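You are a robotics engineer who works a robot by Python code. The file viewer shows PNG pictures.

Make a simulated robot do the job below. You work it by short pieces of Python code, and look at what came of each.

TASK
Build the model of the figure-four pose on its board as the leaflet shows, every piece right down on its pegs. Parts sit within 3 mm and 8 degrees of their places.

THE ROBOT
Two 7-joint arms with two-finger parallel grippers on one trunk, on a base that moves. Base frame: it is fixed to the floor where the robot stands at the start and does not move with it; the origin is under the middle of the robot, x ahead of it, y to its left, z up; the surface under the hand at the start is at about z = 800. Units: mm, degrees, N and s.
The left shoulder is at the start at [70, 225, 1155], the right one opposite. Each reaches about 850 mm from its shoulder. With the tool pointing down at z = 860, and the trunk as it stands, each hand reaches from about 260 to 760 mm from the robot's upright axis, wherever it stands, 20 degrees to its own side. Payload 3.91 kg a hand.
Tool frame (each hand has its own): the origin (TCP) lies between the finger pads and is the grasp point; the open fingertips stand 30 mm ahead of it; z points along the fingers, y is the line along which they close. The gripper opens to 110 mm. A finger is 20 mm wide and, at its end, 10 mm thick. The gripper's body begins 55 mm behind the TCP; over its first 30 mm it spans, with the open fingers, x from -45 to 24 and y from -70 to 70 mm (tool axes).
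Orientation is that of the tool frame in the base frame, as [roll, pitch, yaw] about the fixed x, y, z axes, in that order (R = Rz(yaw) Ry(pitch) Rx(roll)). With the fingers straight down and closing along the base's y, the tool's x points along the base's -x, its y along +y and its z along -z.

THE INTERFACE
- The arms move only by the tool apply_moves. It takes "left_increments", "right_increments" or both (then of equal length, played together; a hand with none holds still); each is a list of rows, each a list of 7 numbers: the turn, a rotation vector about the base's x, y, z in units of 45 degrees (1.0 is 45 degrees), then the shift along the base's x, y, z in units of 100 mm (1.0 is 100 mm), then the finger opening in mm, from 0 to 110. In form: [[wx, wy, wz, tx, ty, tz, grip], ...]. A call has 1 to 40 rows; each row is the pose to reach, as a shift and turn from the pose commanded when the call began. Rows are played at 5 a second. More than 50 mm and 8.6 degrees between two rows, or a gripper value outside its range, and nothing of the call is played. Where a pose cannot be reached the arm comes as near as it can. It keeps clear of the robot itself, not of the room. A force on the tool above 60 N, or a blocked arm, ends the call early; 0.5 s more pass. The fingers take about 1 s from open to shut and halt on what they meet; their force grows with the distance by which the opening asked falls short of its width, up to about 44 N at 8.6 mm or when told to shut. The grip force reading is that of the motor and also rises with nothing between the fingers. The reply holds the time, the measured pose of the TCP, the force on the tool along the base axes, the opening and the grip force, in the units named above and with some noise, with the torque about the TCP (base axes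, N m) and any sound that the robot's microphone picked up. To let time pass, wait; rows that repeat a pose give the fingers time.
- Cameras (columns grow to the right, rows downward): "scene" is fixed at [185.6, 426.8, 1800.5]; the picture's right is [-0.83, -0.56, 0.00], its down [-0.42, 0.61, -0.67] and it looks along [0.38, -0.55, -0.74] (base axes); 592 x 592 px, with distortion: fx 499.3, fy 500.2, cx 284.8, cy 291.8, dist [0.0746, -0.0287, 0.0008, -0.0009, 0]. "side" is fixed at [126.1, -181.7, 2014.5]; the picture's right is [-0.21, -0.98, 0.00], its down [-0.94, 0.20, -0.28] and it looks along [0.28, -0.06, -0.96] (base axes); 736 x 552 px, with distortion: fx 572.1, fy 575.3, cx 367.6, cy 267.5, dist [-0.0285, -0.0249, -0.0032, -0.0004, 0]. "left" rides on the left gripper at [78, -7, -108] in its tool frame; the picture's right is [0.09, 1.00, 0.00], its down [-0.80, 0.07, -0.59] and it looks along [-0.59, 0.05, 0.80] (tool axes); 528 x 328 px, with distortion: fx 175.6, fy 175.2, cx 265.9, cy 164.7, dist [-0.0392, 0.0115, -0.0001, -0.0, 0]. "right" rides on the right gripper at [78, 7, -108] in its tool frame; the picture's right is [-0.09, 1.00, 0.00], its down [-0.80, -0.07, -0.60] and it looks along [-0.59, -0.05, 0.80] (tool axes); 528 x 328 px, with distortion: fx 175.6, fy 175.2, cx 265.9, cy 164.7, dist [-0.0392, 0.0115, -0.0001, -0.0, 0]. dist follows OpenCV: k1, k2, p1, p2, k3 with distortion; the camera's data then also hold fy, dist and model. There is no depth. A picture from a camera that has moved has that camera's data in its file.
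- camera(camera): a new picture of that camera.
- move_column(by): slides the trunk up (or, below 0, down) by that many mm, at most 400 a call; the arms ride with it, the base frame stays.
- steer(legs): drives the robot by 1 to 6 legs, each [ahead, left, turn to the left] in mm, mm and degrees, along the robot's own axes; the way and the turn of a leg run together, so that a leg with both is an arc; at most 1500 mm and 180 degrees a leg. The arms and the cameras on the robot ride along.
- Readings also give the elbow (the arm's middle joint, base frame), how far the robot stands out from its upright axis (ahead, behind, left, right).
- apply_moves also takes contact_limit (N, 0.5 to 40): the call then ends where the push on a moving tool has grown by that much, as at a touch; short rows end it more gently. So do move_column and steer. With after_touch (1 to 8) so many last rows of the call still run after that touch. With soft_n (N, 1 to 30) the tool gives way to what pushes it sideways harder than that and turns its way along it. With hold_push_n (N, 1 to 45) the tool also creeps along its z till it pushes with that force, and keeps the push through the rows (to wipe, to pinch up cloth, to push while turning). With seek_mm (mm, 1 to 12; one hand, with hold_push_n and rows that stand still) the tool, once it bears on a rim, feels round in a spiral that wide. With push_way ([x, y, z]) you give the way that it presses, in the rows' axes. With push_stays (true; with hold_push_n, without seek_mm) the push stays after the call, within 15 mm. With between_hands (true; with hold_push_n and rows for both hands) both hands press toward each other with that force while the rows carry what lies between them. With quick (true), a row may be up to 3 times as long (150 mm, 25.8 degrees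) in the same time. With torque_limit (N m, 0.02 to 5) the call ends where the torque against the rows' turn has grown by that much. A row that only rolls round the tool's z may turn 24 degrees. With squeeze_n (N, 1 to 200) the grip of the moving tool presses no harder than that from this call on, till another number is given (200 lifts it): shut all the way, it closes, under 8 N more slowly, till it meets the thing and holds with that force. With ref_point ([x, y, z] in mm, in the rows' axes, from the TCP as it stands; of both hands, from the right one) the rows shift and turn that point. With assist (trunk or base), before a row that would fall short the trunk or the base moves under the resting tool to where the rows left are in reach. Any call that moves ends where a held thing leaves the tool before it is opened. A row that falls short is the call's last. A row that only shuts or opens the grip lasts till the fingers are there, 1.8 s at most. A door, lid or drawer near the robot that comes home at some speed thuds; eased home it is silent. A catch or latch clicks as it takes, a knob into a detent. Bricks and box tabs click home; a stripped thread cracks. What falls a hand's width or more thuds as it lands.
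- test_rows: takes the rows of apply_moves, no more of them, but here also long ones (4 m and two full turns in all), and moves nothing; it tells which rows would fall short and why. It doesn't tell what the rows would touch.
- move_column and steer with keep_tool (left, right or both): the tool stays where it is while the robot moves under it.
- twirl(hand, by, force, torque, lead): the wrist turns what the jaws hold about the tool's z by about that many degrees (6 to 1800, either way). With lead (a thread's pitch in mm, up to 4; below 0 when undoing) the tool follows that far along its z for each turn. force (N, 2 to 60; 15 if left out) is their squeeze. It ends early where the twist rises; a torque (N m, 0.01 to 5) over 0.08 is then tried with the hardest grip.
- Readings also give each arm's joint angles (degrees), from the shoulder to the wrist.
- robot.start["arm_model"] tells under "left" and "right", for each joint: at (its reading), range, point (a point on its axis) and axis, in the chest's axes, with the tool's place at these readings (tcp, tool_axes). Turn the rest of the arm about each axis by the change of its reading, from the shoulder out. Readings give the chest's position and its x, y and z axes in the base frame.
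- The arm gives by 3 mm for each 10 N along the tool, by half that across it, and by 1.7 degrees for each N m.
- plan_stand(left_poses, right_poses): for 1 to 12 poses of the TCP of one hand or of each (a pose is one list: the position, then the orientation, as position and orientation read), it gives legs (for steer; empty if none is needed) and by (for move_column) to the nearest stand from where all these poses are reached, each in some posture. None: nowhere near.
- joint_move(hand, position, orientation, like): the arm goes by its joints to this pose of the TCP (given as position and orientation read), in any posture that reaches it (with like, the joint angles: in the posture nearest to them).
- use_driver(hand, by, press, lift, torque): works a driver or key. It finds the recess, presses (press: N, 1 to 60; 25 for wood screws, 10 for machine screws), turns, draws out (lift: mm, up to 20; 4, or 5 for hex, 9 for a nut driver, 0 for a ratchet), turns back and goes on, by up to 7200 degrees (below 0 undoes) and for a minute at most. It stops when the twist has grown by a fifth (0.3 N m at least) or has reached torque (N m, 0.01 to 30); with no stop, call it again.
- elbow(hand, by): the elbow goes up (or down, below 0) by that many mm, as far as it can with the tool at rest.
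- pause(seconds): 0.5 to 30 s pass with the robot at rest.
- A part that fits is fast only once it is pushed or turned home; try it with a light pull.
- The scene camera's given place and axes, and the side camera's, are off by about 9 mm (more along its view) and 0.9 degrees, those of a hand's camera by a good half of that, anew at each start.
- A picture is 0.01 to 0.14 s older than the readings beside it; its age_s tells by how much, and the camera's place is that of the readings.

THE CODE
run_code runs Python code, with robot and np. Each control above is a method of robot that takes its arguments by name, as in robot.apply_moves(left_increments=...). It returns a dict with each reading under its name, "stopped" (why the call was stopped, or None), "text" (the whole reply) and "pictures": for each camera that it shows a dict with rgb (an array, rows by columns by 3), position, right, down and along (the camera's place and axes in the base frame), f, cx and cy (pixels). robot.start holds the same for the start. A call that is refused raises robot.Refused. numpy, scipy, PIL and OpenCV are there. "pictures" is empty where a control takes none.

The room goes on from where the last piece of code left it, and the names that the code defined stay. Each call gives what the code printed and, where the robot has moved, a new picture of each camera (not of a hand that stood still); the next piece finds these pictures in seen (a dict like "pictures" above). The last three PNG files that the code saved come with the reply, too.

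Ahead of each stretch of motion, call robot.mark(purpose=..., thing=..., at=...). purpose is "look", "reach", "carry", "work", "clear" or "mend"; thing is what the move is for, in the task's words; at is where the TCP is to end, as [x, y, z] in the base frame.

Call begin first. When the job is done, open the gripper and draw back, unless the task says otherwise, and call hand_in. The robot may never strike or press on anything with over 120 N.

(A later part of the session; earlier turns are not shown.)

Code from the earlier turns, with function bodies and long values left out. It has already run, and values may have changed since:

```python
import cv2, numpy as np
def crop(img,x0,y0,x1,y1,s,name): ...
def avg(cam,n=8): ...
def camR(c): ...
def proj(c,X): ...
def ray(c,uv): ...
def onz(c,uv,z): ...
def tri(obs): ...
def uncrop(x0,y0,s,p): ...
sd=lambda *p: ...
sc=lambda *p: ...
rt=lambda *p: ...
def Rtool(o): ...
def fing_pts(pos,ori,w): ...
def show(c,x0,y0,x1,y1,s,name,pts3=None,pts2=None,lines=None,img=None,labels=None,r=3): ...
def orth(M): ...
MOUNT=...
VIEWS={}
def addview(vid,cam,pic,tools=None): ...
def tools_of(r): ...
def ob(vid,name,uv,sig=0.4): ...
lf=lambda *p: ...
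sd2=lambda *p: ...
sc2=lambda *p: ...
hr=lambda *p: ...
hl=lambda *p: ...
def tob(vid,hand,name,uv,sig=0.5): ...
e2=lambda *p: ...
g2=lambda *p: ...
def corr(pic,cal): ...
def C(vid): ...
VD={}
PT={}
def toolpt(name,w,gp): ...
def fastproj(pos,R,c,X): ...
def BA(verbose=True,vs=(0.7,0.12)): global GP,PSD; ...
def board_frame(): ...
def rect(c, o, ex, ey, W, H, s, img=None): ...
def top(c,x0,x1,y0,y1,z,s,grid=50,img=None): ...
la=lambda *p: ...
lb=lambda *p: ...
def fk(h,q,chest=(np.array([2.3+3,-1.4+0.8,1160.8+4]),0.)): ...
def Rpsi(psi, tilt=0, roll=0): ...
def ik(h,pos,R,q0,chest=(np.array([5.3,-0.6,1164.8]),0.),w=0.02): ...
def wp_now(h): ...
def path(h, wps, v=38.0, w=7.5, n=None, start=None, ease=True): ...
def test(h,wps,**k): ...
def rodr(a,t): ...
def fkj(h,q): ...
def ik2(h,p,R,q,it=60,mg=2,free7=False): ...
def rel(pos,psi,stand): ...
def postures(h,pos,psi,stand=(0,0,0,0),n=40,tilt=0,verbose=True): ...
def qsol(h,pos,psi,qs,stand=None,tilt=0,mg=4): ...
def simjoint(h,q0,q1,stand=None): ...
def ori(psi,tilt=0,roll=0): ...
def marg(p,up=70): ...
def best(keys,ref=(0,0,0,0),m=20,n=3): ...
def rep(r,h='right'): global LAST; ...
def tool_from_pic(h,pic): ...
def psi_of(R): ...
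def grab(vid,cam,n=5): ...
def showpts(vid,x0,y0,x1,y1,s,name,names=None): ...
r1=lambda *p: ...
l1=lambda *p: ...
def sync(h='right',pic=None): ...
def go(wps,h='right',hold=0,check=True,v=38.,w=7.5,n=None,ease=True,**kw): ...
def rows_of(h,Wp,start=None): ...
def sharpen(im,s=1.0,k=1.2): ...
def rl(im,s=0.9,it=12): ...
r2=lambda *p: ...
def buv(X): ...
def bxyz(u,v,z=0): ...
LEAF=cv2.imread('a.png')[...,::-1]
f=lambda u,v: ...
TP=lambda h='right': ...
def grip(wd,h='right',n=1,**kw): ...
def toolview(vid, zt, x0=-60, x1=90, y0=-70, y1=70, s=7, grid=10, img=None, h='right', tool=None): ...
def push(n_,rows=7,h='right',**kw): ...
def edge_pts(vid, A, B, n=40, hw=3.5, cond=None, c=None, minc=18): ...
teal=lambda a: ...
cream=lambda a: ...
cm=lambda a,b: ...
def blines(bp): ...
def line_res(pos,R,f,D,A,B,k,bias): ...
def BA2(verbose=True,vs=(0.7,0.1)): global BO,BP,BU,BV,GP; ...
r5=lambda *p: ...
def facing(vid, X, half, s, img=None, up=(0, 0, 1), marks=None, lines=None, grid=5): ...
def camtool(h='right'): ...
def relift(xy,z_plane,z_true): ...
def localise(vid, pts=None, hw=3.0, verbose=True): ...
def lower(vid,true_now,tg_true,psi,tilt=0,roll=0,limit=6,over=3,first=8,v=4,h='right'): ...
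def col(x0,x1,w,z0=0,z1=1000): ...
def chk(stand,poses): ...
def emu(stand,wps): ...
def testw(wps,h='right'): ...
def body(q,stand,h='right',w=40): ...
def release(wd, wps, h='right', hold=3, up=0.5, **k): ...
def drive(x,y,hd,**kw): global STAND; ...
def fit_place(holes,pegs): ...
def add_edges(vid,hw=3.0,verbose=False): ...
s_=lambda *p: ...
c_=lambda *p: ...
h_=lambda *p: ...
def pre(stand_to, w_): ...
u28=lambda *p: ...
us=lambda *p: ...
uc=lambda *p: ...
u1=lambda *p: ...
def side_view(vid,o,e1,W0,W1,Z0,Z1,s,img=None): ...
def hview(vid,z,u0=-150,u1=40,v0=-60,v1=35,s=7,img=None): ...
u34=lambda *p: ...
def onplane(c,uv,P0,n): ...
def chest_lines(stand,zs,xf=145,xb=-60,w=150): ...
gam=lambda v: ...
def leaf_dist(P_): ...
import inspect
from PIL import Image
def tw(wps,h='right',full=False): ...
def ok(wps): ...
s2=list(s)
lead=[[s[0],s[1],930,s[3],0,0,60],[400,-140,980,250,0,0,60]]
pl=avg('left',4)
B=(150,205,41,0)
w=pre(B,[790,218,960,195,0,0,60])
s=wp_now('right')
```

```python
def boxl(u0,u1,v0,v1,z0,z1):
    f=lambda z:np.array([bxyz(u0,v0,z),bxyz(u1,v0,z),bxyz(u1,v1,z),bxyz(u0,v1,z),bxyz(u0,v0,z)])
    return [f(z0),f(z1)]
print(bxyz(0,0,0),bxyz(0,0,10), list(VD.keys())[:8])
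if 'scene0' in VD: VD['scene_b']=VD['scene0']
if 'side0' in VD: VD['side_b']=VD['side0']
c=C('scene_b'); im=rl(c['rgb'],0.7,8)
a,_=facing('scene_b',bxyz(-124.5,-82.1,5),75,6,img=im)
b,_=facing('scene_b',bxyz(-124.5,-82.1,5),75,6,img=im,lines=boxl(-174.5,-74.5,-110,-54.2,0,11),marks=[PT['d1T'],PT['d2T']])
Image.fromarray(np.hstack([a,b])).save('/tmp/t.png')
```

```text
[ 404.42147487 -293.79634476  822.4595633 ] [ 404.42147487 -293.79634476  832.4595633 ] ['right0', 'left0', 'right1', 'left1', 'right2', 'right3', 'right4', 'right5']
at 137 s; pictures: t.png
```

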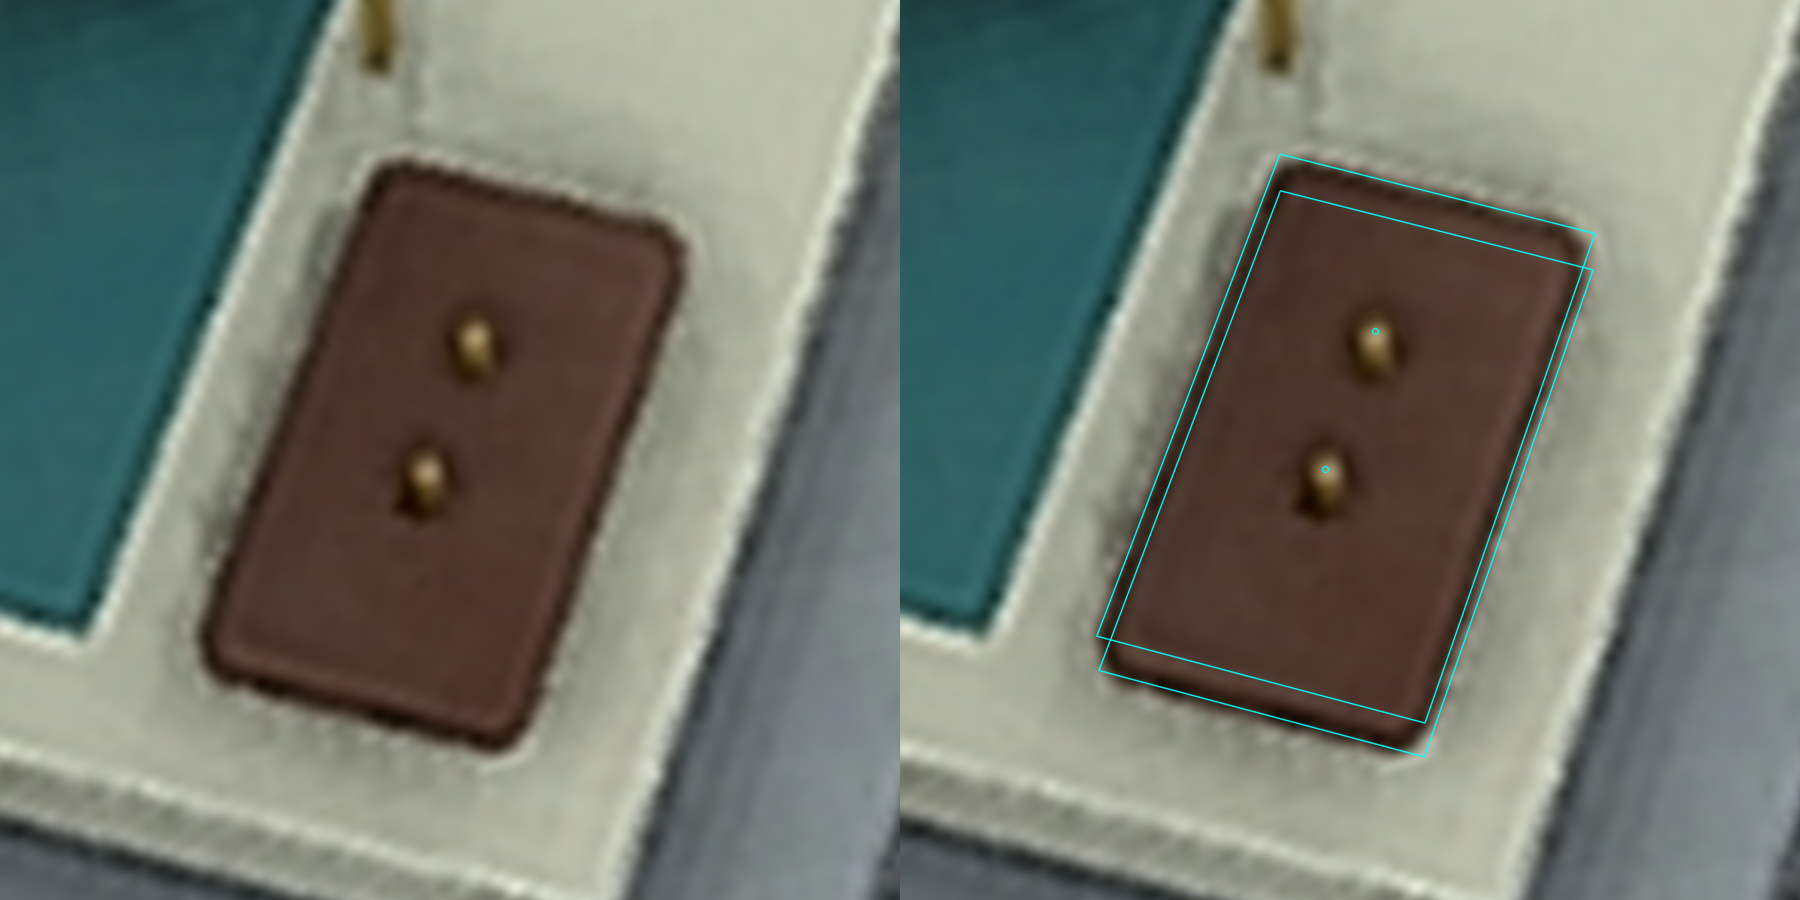

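```python
ims=[]
for vid in ['side_b','scene_b','right48']:
    c=C(vid); im=rl(c['rgb'],0.7,8)
    ims.append(top(c,740,910,150,310,818,4,20,im))
Image.fromarray(np.hstack(ims)).save('/tmp/t.png')
ims=[]
for vid in ['side_b','scene_b','right48']:
    c=C(vid); im=rl(c['rgb'],0.7,8)
    ims.append(facing(vid,[820,226,818],75,4,img=im)[0])
Image.fromarray(np.hstack(ims)).save('/tmp/t2.png')
```

```text
at 137 s; pictures: t.png, t2.png
```

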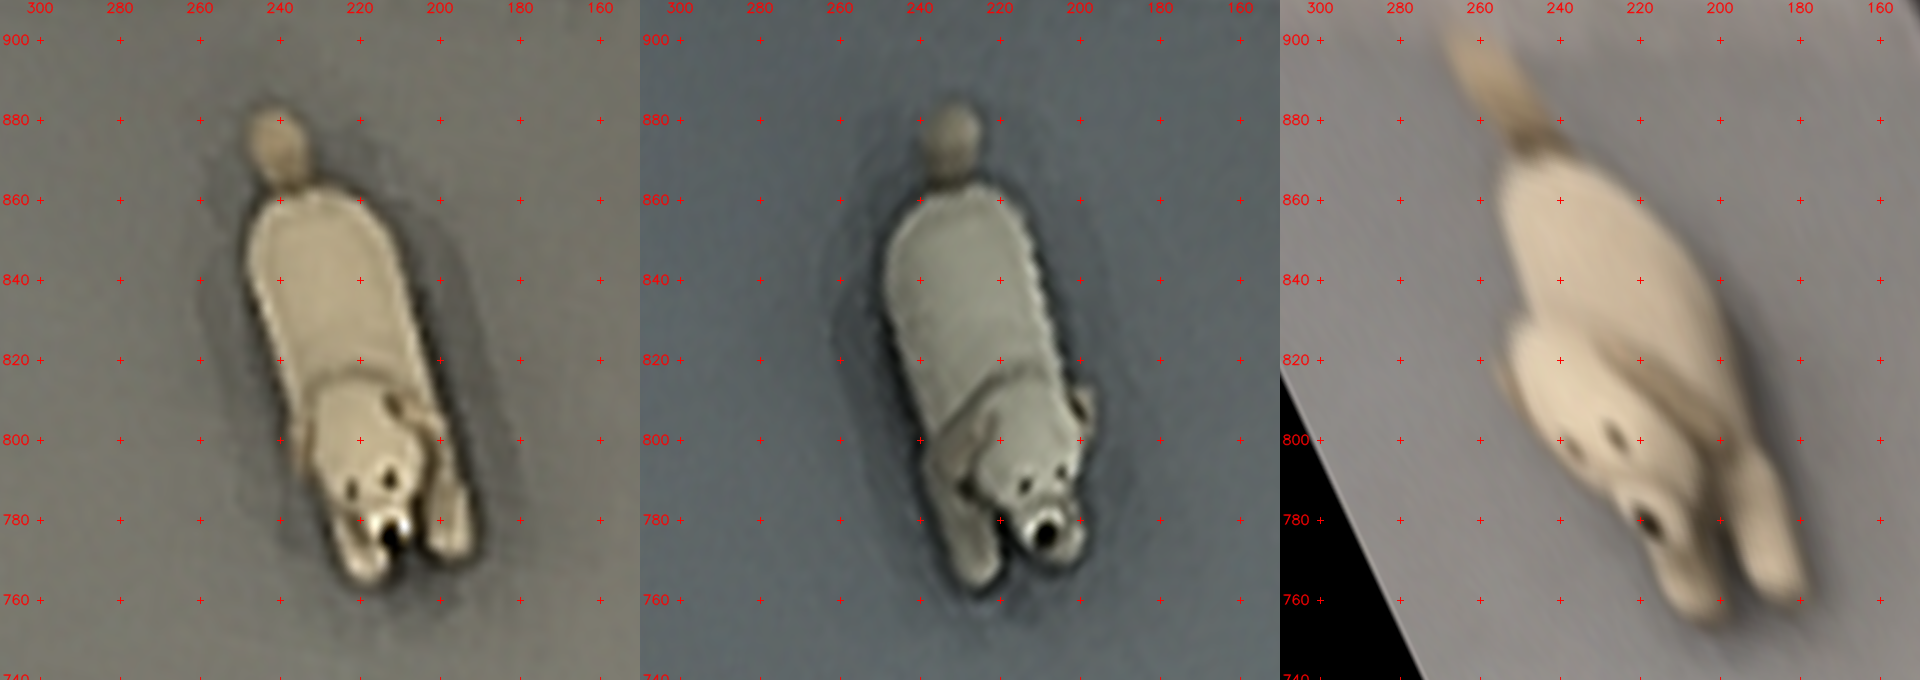

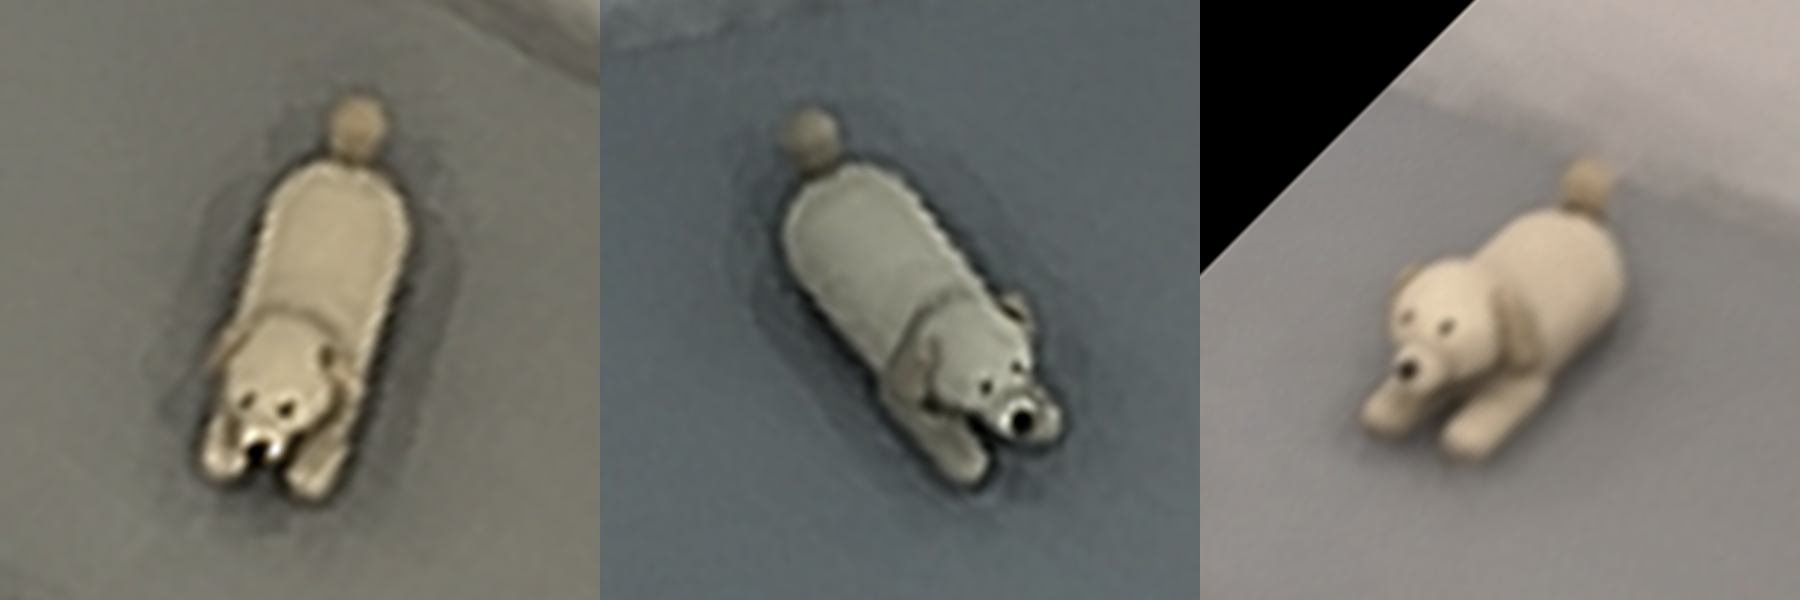

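```python
robot.mark(purpose='reach',thing='dog',at=[826.0,226.0,834.0])
r=drive(*B[:3])
grab('right49','right',5)
c=C('right49'); im=rl(c['rgb'],0.8,8)
Image.fromarray(facing('right49',[820,226,818],75,7,img=im)[0]).save('/tmp/t.png')
```

```text
leg [163.7 -51.4  28. ]
stopped: None | t 139.2
right [788.9, 221.1, 954.2] [179.8, 0.0, -164.6] F [0.4, 0.0, 0.1] T [0.01, 0.04, 0.01] w 59.9 0.2 q [-37.8, 130.9, 22.5, 93.5, -64.5, 29.8, 147.5]
stand [150.6, 203.6, 41.03446488348045, 0] [152.8, 207.6, 1158.0] now [789.88 219.72 955.06 195.47   0.08  -0.22]
right49 tool from pic [789.9 219.7 955.1] [195.47   0.08  -0.22]
at 139 s; pictures: scene, right, left, side, t.png
```

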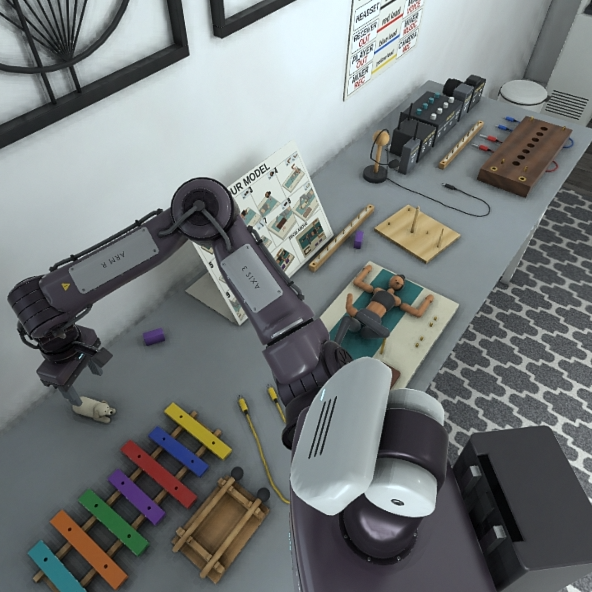

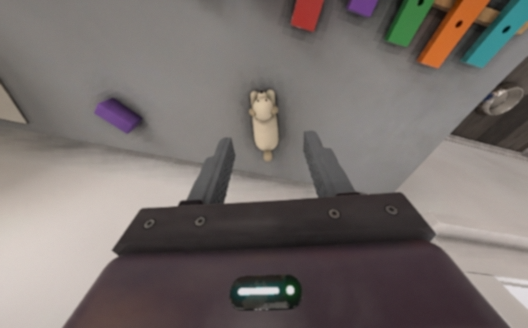

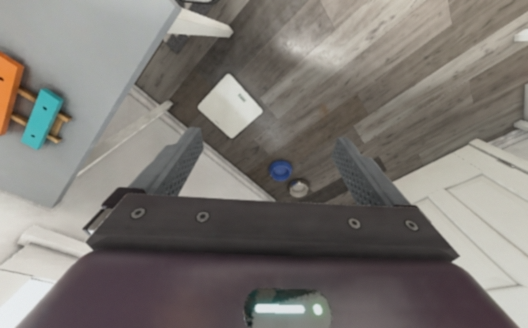

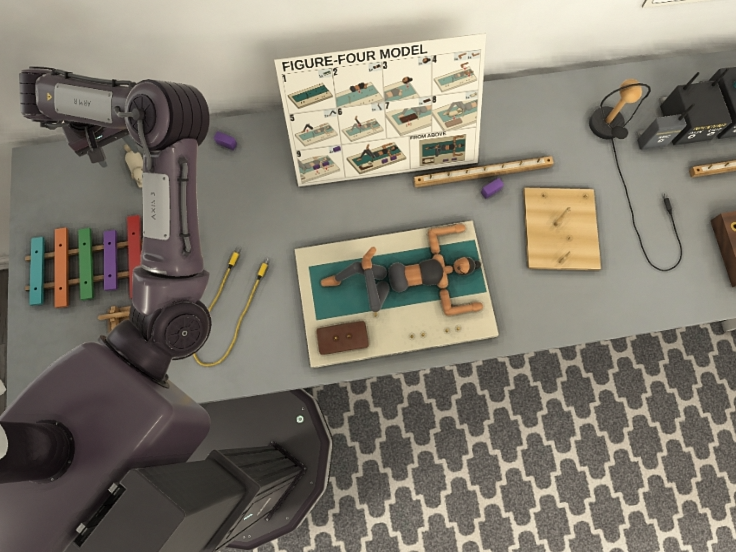

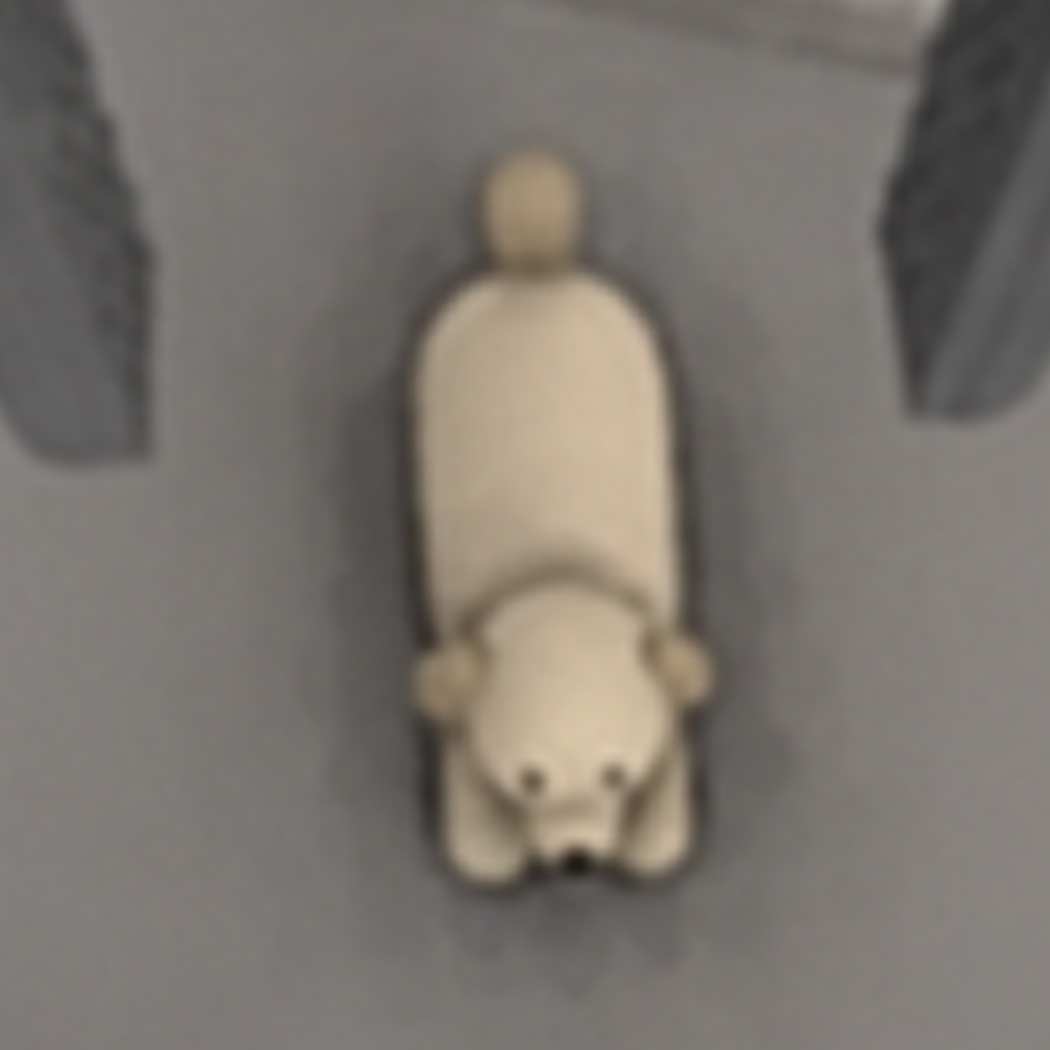

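```python
X0=[820,226,818]
M={v:facing(v,X0,75,s)[1] for v,s in [('side_b',4),('scene_b',4),('right48',4),('right49',7)]}
F={'nose':{'right49':(576,860),'side_b':(259,452),'scene_b':(422,420),'right48':(208,369)},
'eyeL':{'right49':(532,779),'side_b':(246,401),'scene_b':(387,386),'right48':(207,317)},
'eyeR':{'right49':(614,775),'side_b':(287,409),'scene_b':(420,367),'right48':(246,327)},
'tail':{'right49':(533,198),'side_b':(357,123),'scene_b':(211,134),'right48':(388,181)},
'head':{'right49':(568,690),'side_b':(279,372),'scene_b':(372,352),'right48':(247,313)}}
DG={}
for k,d in F.items():
    o=tri([M[v](*uv) for v,uv in d.items()]); DG[k]=o[0] if isinstance(o,tuple) else o; print(k,o)
d=DG['nose']-DG['tail']; print(np.degrees(np.arctan2(d[1],d[0]))%360,np.linalg.norm(d[:2]))
```

```text
nose (array([772.24874861, 209.76876836, 824.55995752]), [array([0.4, 0.1]), array([0. , 0.1]), array([0.2, 0.1]), array([-0.2,  0.3])])
eyeL (array([779.05077931, 216.92231098, 832.90262987]), [array([ 0.3, -0. ]), array([ 0.2, -0. ]), array([0.1, 0.2]), array([-0. ,  0.3])])
eyeR (array([781.97926086, 207.17160926, 832.68789864]), [array([0.5, 0.2]), array([0.2, 0. ]), array([0.2, 0.1]), array([-0. ,  0.3])])
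tail (array([864.54772075, 235.00001755, 833.42987016]), [array([0.5, 0.1]), array([0.2, 0. ]), array([0.2, 0.1]), array([-0.1,  0.3])])
head (array([792.35392479, 215.82955225, 829.09600927]), [array([ 1. , -0.3]), array([0. , 0.1]), array([ 0.2, -0.1]), array([-0.6,  0.6])])
195.28908837649357 95.6855067114682
at 139 s; pictures: none, as the robot has not moved
```

```python
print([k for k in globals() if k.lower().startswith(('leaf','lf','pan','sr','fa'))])
LC=np.array([[695,-134,800],[667,-557,800],[822,-569,1055],[844,-145,1065]],float)
Xp=LC[0]+0.8*(LC[1]-LC[0])+0.13*(LC[3]-LC[0]); nrm=np.cross(LC[1]-LC[0],LC[3]-LC[0]); nrm/=np.linalg.norm(nrm)
ex=(LC[1]-LC[0]); ex/=np.linalg.norm(ex); ey=np.cross(nrm,ex)
out=[]
for v in VIEWS:
    c=C(v); d=camR(c)@(Xp-c['position'])
    if d[2]<30: continue
    u=proj(c,[Xp,Xp+ex,Xp+ey]); h,w_=c['rgb'].shape[:2]
    if 5<u[0][0]<w_-5 and 5<u[0][1]<(h-5 if VIEWS[v]['cam'] not in MOUNT else 200):
        out.append((round(float(np.linalg.norm(u[1]-u[0])),2),round(float(np.linalg.norm(u[2]-u[0])),2),v,np.round(u[0]).tolist()))
for o in sorted(out,reverse=True)[:20]: print(o)
```

```text
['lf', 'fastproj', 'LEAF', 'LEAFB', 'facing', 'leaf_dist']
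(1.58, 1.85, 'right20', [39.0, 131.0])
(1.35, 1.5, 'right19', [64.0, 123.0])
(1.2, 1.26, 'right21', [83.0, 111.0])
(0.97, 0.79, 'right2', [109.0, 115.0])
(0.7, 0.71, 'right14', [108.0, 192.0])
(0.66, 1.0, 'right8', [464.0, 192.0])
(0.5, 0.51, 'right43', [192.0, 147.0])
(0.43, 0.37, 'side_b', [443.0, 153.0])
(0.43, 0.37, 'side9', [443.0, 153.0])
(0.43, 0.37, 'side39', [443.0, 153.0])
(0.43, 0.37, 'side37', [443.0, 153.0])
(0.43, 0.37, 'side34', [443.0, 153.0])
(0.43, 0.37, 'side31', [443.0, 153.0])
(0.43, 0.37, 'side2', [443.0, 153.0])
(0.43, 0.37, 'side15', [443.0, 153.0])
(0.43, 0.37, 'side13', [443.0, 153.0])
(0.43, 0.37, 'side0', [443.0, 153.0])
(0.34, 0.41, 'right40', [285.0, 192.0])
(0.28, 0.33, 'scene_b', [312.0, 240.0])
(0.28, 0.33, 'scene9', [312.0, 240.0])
at 139 s; pictures: none, as the robot has not moved
```

```python
print(type(LEAF),LEAF if not hasattr(LEAF,'shape') or LEAF.size<50 else LEAF.shape, type(lf))
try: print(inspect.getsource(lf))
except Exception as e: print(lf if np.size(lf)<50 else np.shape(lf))
up=-ey if ey[2]<0 else ey
ims=[]
for v in ['right20','right19']:
    c=C(v); im=rl(c['rgb'],0.9,14)
    o=LC[0]+ex*265+up*200
    ims.append(rect(c,o,ex,-up,165,205,5,im))
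Image.fromarray(np.hstack(ims)).save('/tmp/t.png')
```

```text
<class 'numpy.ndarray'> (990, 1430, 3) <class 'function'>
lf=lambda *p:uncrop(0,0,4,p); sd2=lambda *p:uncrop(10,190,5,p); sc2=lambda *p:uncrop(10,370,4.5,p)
at 139 s; pictures: t.png
```

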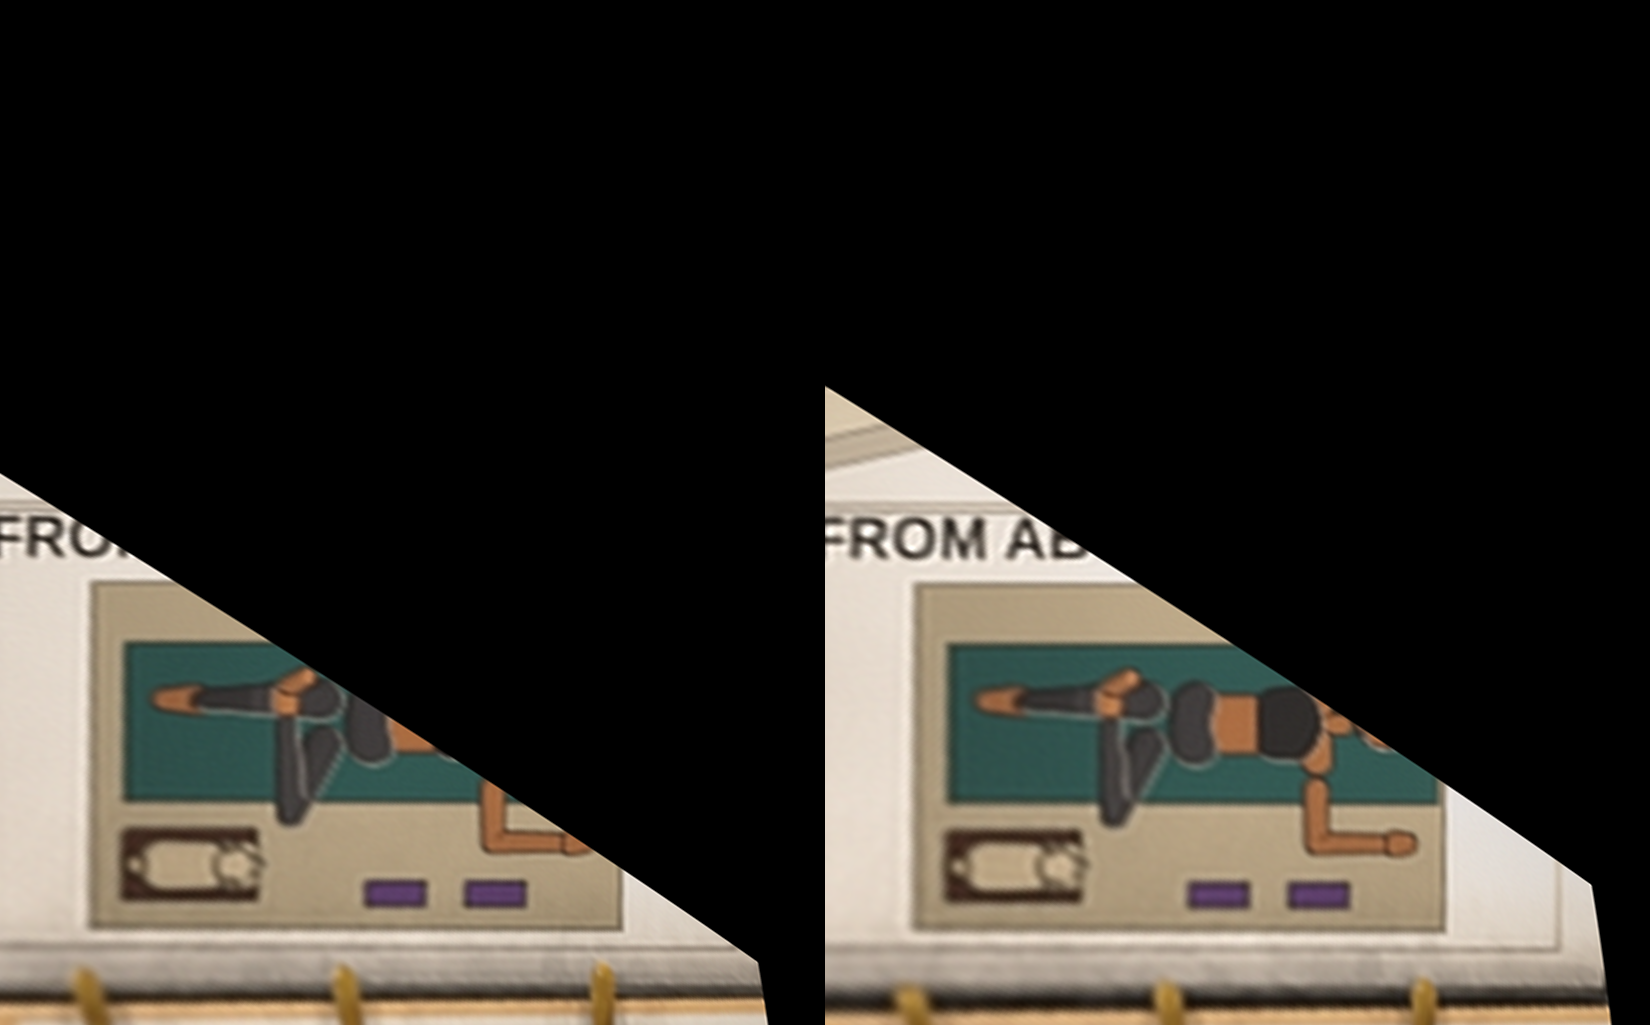

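```python
ims=[];prof=[]
for v in ['right20','right19','right21']:
    c=C(v); im=rl(c['rgb'],0.9,25)
    o=LC[0]+ex*(265+15)+up*(200-160)
    a=np.ascontiguousarray(rect(c,o,ex,-up,45,27,24,im)); 
    for x in range(0,1080,100): cv2.line(a,(x,0),(x,10),(255,0,0),1); cv2.putText(a,str(x),(x+2,22),0,0.45,(255,0,0),1)
    ims.append(a)
Image.fromarray(np.vstack(ims)).save('/tmp/t.png')
```

```text
at 139 s; pictures: t.png
```

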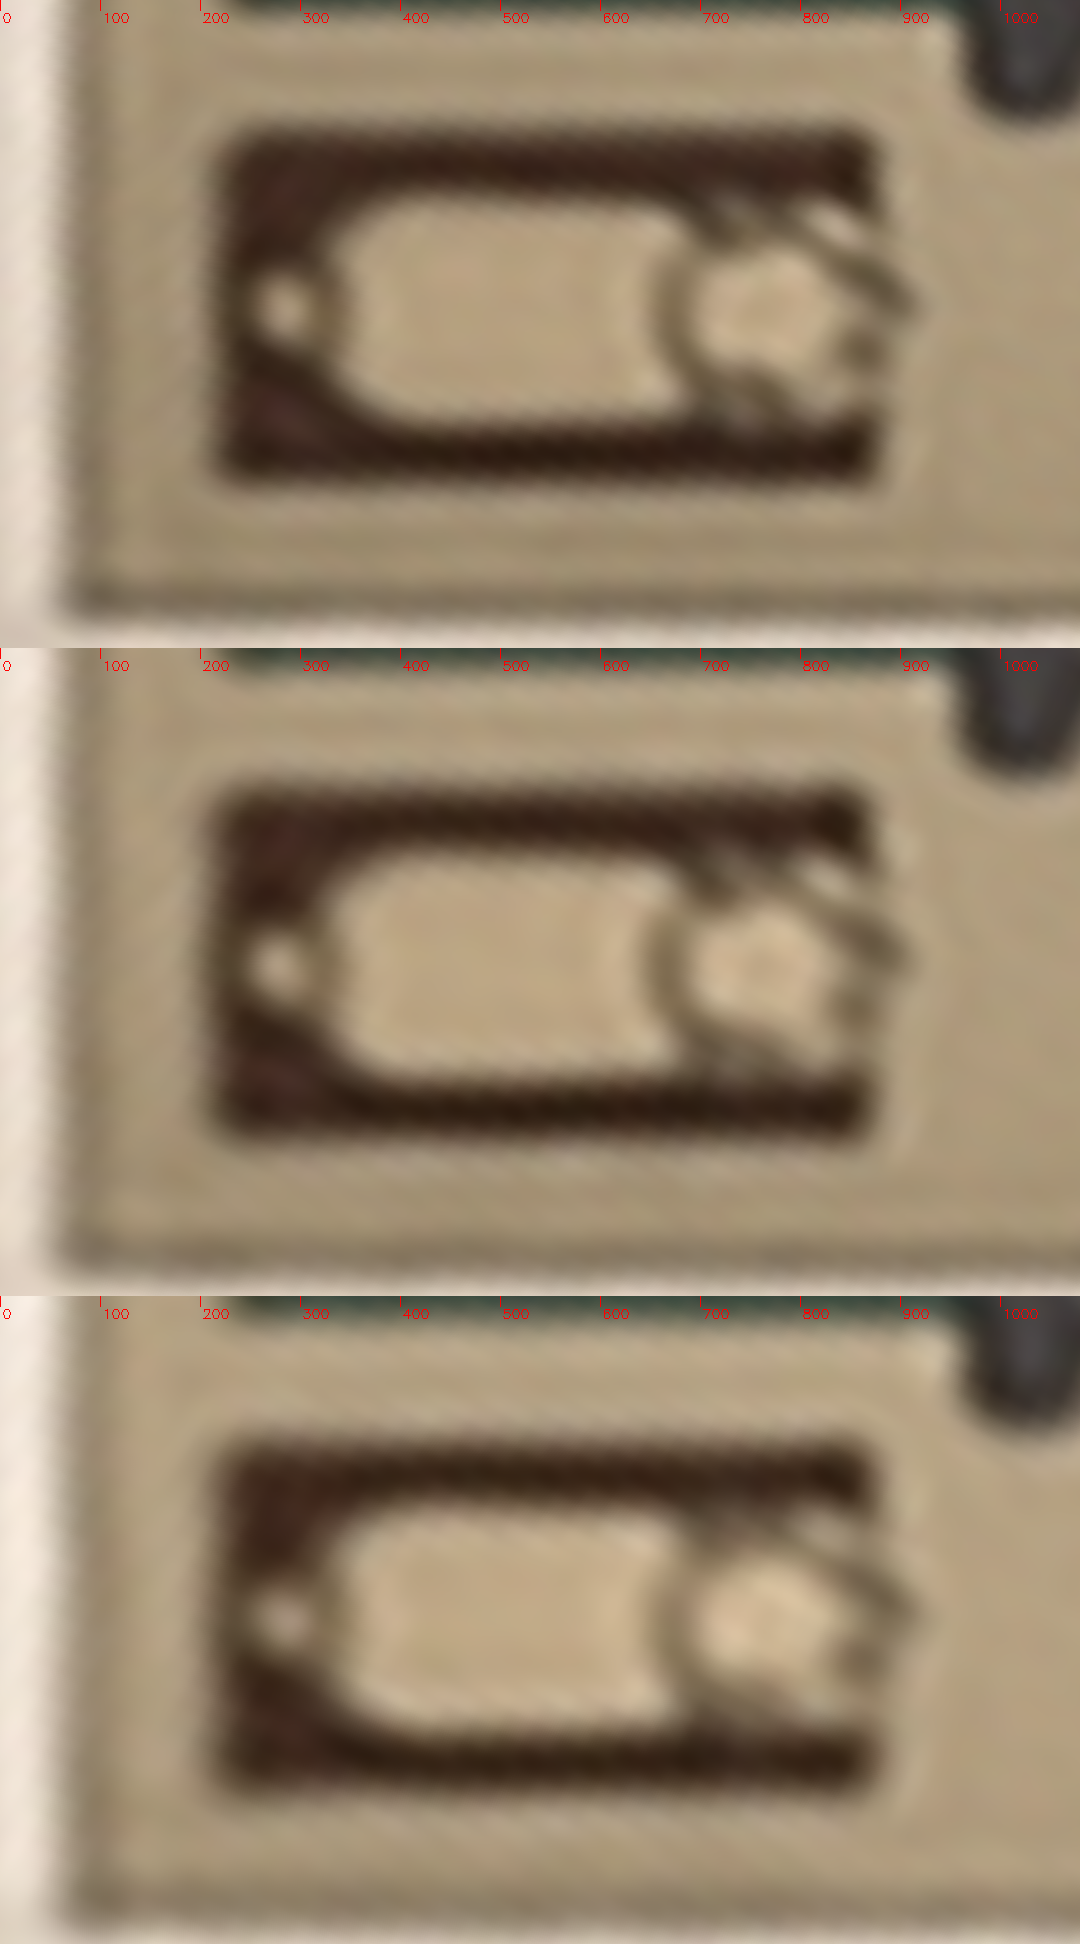

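```python
dirD=(DG['nose']-DG['tail'])[:2]; dirD/=np.linalg.norm(dirD); oD=DG['tail'][:2]+41.0*dirD; print(oD)
r=go([[oD[0]-4,oD[1]-1,895,195.3,0,0,58],[oD[0],oD[1],865,195.3,0,0,56],[oD[0],oD[1],835.5,195.3,0,0,56]],v=26)
grab('right50','right',5)
c=C('right50'); im=rl(c['rgb'],0.8,8)
Image.fromarray(toolview('right50',18,x0=-60,x1=80,y0=-50,y1=50,s=7,img=im)).save('/tmp/tv.png')
```

```text
[824.99880694 224.18875415]
stopped: None | t 141.1
right [826.3, 225.1, 833.1] [-179.9, -0.2, -164.6] F [-0.1, -0.1, -0.2] T [0.02, 0.03, 0.03] w 56.3 0.1 q [-60.1, 133.9, 24.8, 81.3, -50.1, 25.9, 148.4]
7 rows ["right joints allow a turn about the tool's z of: [30.0, -330.0]"] now [824.86 225.55 834.78 195.42   0.02   0.07]
right50 tool from pic [824.9 225.5 834.8] [195.42   0.02   0.07]
at 141 s; pictures: scene, right, side, tv.png
```

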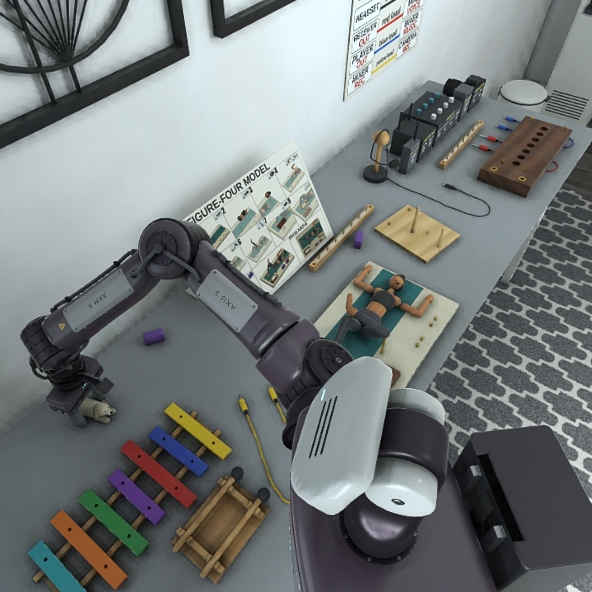

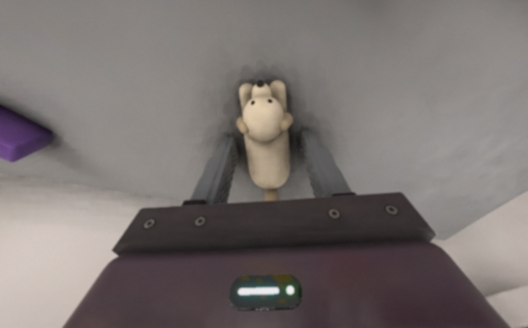

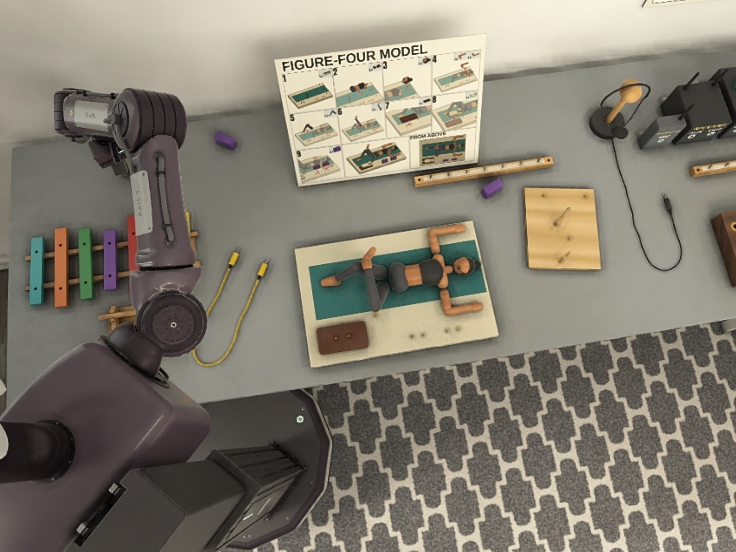

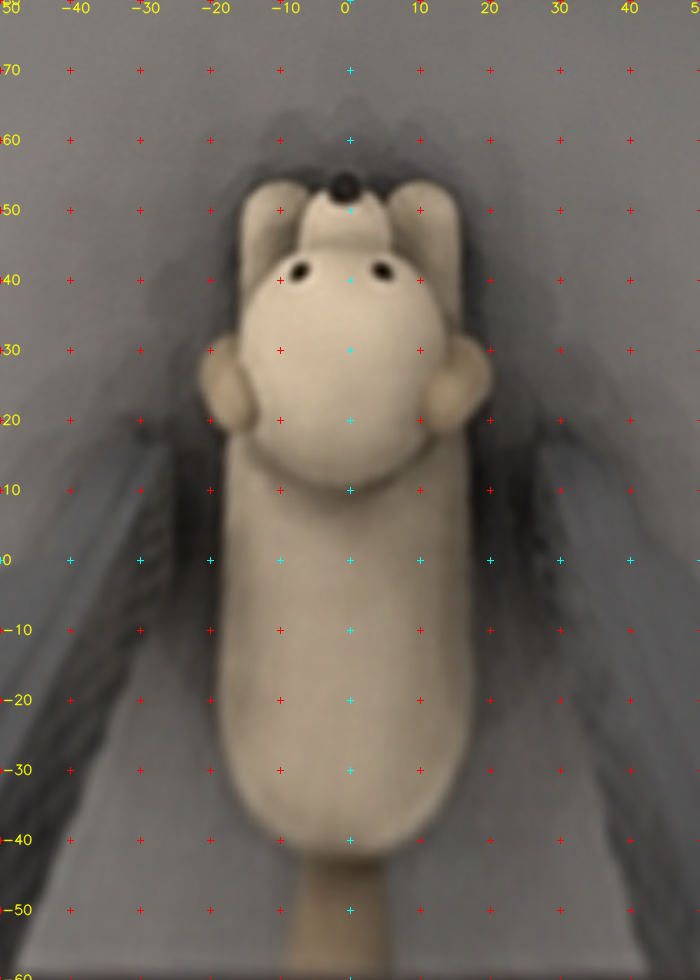

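```python
r=grip(0,squeeze_n=30)
grab('right51','right',6)
c=C('right51'); im=rl(c['rgb'],0.8,8)
Image.fromarray(np.hstack([toolview('right51',10.5,x0=-60,x1=70,y0=-35,y1=35,s=10,img=im),toolview('right51',2.0,x0=-60,x1=70,y0=-35,y1=35,s=10,img=im)])).save('/tmp/tv.png')
p,R=tool_from_pic('right',VIEWS['right51']['pic'])
for k,X in DG.items(): print(k,np.round(R.T@(X-p),2))
```

```text
stopped: None | t 143.1
right [826.2, 225.5, 833.5] [180.0, -0.3, -164.7] F [0.0, 0.0, 0.3] T [0.0, 0.03, -0.01] w 34.2 25.6 q [-60.1, 133.8, 24.9, 81.3, -50.1, 26.0, 148.4]
now [824.83 225.94 835.21 195.37   0.07  -0.03]
right51 tool from pic [824.8 225.9 835.2] [195.37   0.07  -0.03]
nose [54.98 -1.66 10.71]
eyeL [46.53  3.44  2.36]
eyeR [46.29 -6.74  2.57]
tail [-40.7   -1.8    1.73]
head [33.99 -1.15  6.15]
at 143 s; pictures: scene, right, side, tv.png
```

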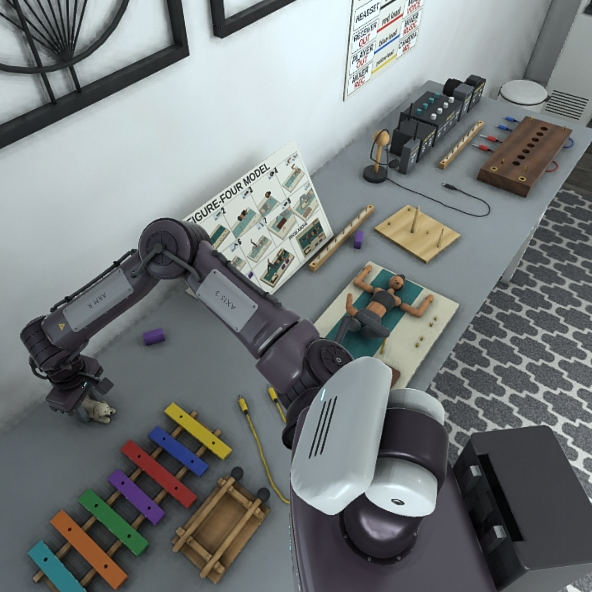

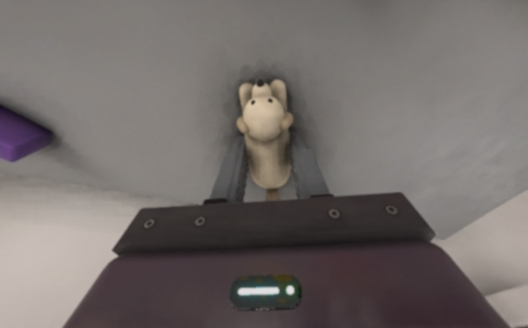

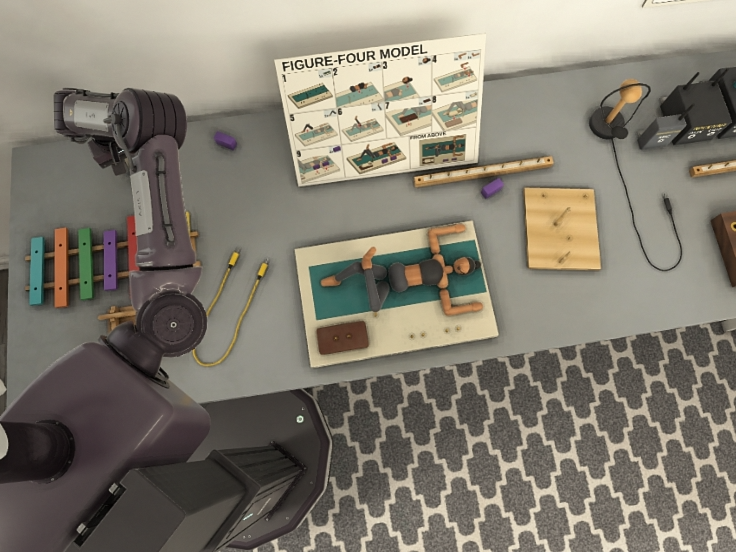

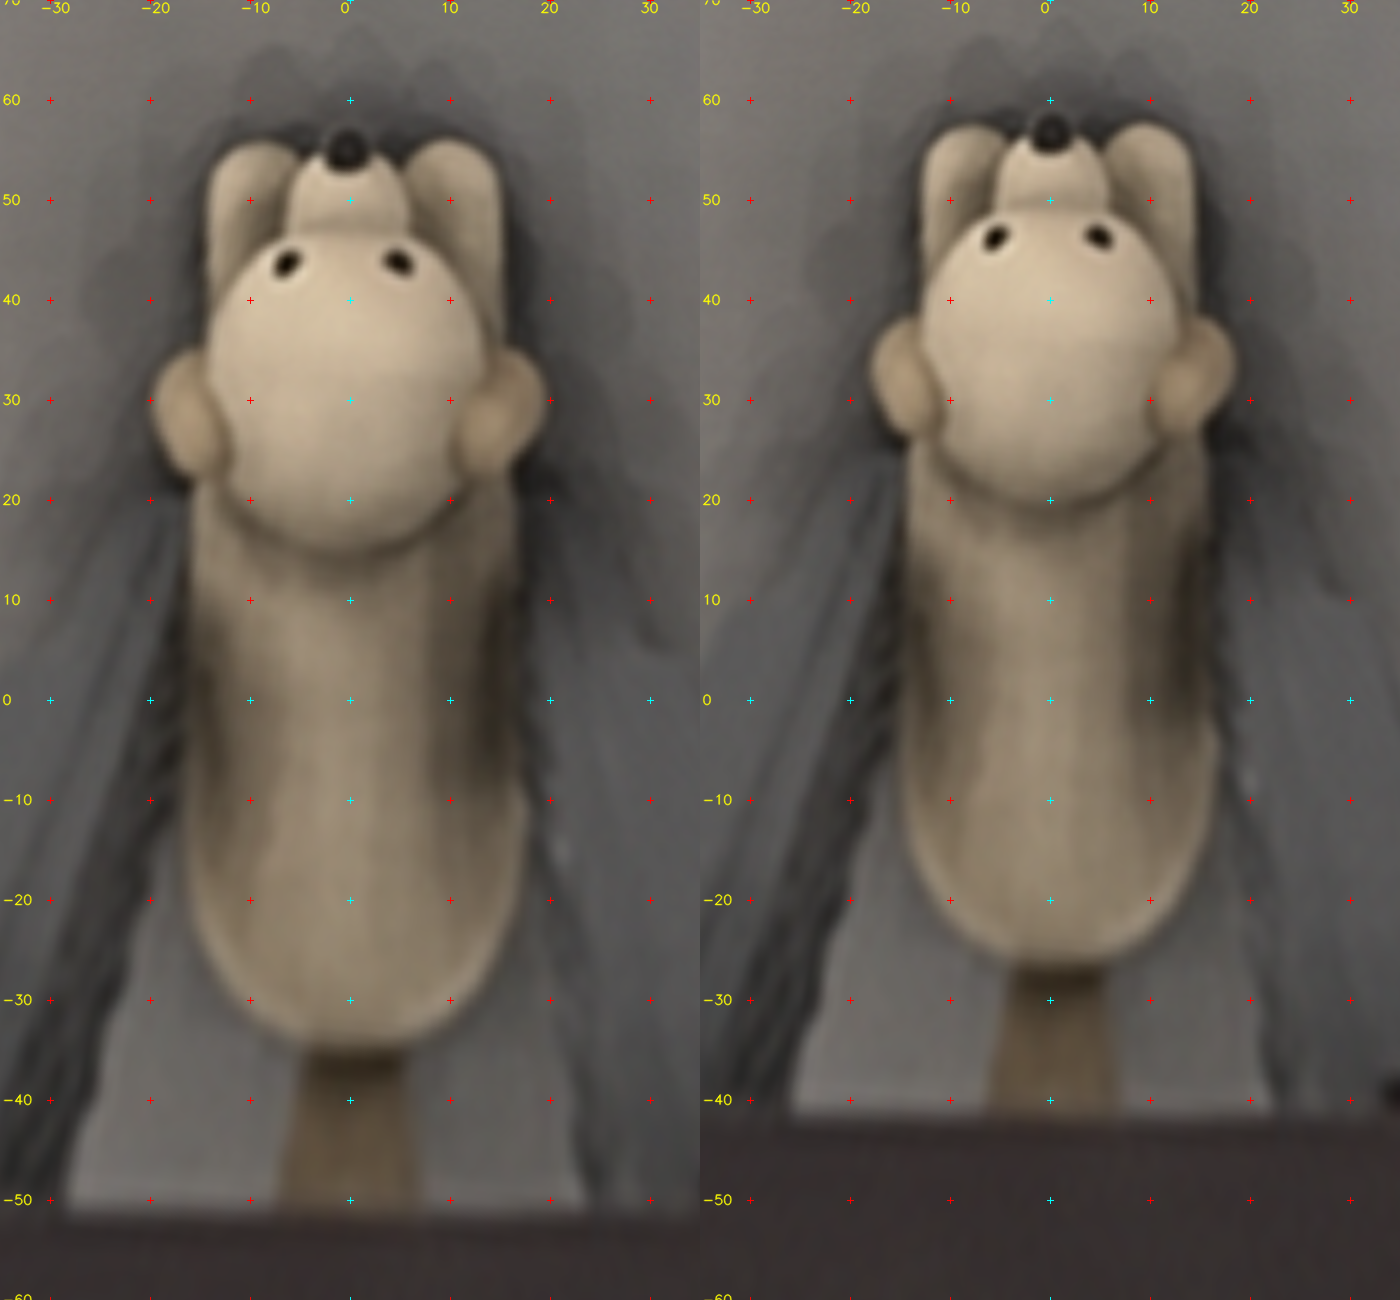

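```python
xy,psD,err=fit_place([(14.3,-0.15),(-13.9,-0.05)],[PT['d2T'],PT['d1T']]); print(xy,psD,err)
A=(-15,170,13,0)
robot.mark(purpose='carry',thing='dog',at=[float(xy[0]),float(xy[1]),868.0])
w=pre(A,[xy[0],xy[1]+2,960,psD,0,0,0]); print(np.round(w,1))
s=wp_now('right')
r=go([[s[0]-3,s[1]-1,875,s[3],0,0,0],[765,190,940,220,0,0,0],w])
grab('right52','right',4)
if r is not None and r['stopped'] is None and r['right_gripper_width']>30:
    r=drive(*A[:3])
    grab('right53','right',5); tn=localise('right53')
    c=C('right53'); im=rl(c['rgb'],0.8,8)
    Image.fromarray(np.hstack([toolview('right53',10.5,x0=-60,x1=70,y0=-35,y1=35,s=10,img=im),toolview('right53',2.0,x0=-60,x1=70,y0=-35,y1=35,s=10,img=im)])).save('/tmp/tv.png')
```

```text
[ 328.32867149 -165.26172463] 267.0174247876818 [[-0. -0.]
 [ 0.  0.]]
[610.3  70.8 960.  295.1   0.    0.    0. ]
stopped: None | t 147.1
right [609.3, 70.7, 960.9] [-179.8, 0.1, -65.3] F [-0.1, 0.3, 0.0] T [0.0, 0.02, 0.0] w 34.2 26.3 q [29.9, 132.0, -35.2, 140.4, -62.2, 23.3, 49.3]
17 rows ["right joints allow a turn about the tool's z of: [120.0, -220.0]"] now [609.35  71.06 960.49 294.69  -0.06   0.07]
right52 tool from pic [609.4  71.1 960.5] [294.69  -0.06   0.07]
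leg [-164.5   45.8  -28. ]
stopped: None | t 149.4
right [328.9, -159.2, 960.9] [-179.8, 0.1, -92.6] F [-0.7, 0.3, -0.6] T [-0.01, -0.04, -0.01] w 34.2 26.0 q [29.9, 132.0, -35.3, 140.4, -62.1, 23.2, 49.3]
stand [-16.6, 171.3, 13.820862486841488, 0] [-15.0, 170.4, 1158.4] now [ 329.44 -160.65  961.14  267.5    -0.08    0.23]
right53 tool from pic [ 329.4 -160.7  961.1] [267.5   -0.08   0.23]
right53 {'bF': 28, 'bN': 34, 'bL': 23, 'mF': 17, 'mN': 27, 'mL': 38} true tool [ 329.72 -160.14  961.03] [267.54  -0.14   0.29] uvz [-129.91  -81.04  138.57] true-pic [ 0.28  0.51 -0.11]
at 149 s; pictures: scene, right, left, side, tv.png
```

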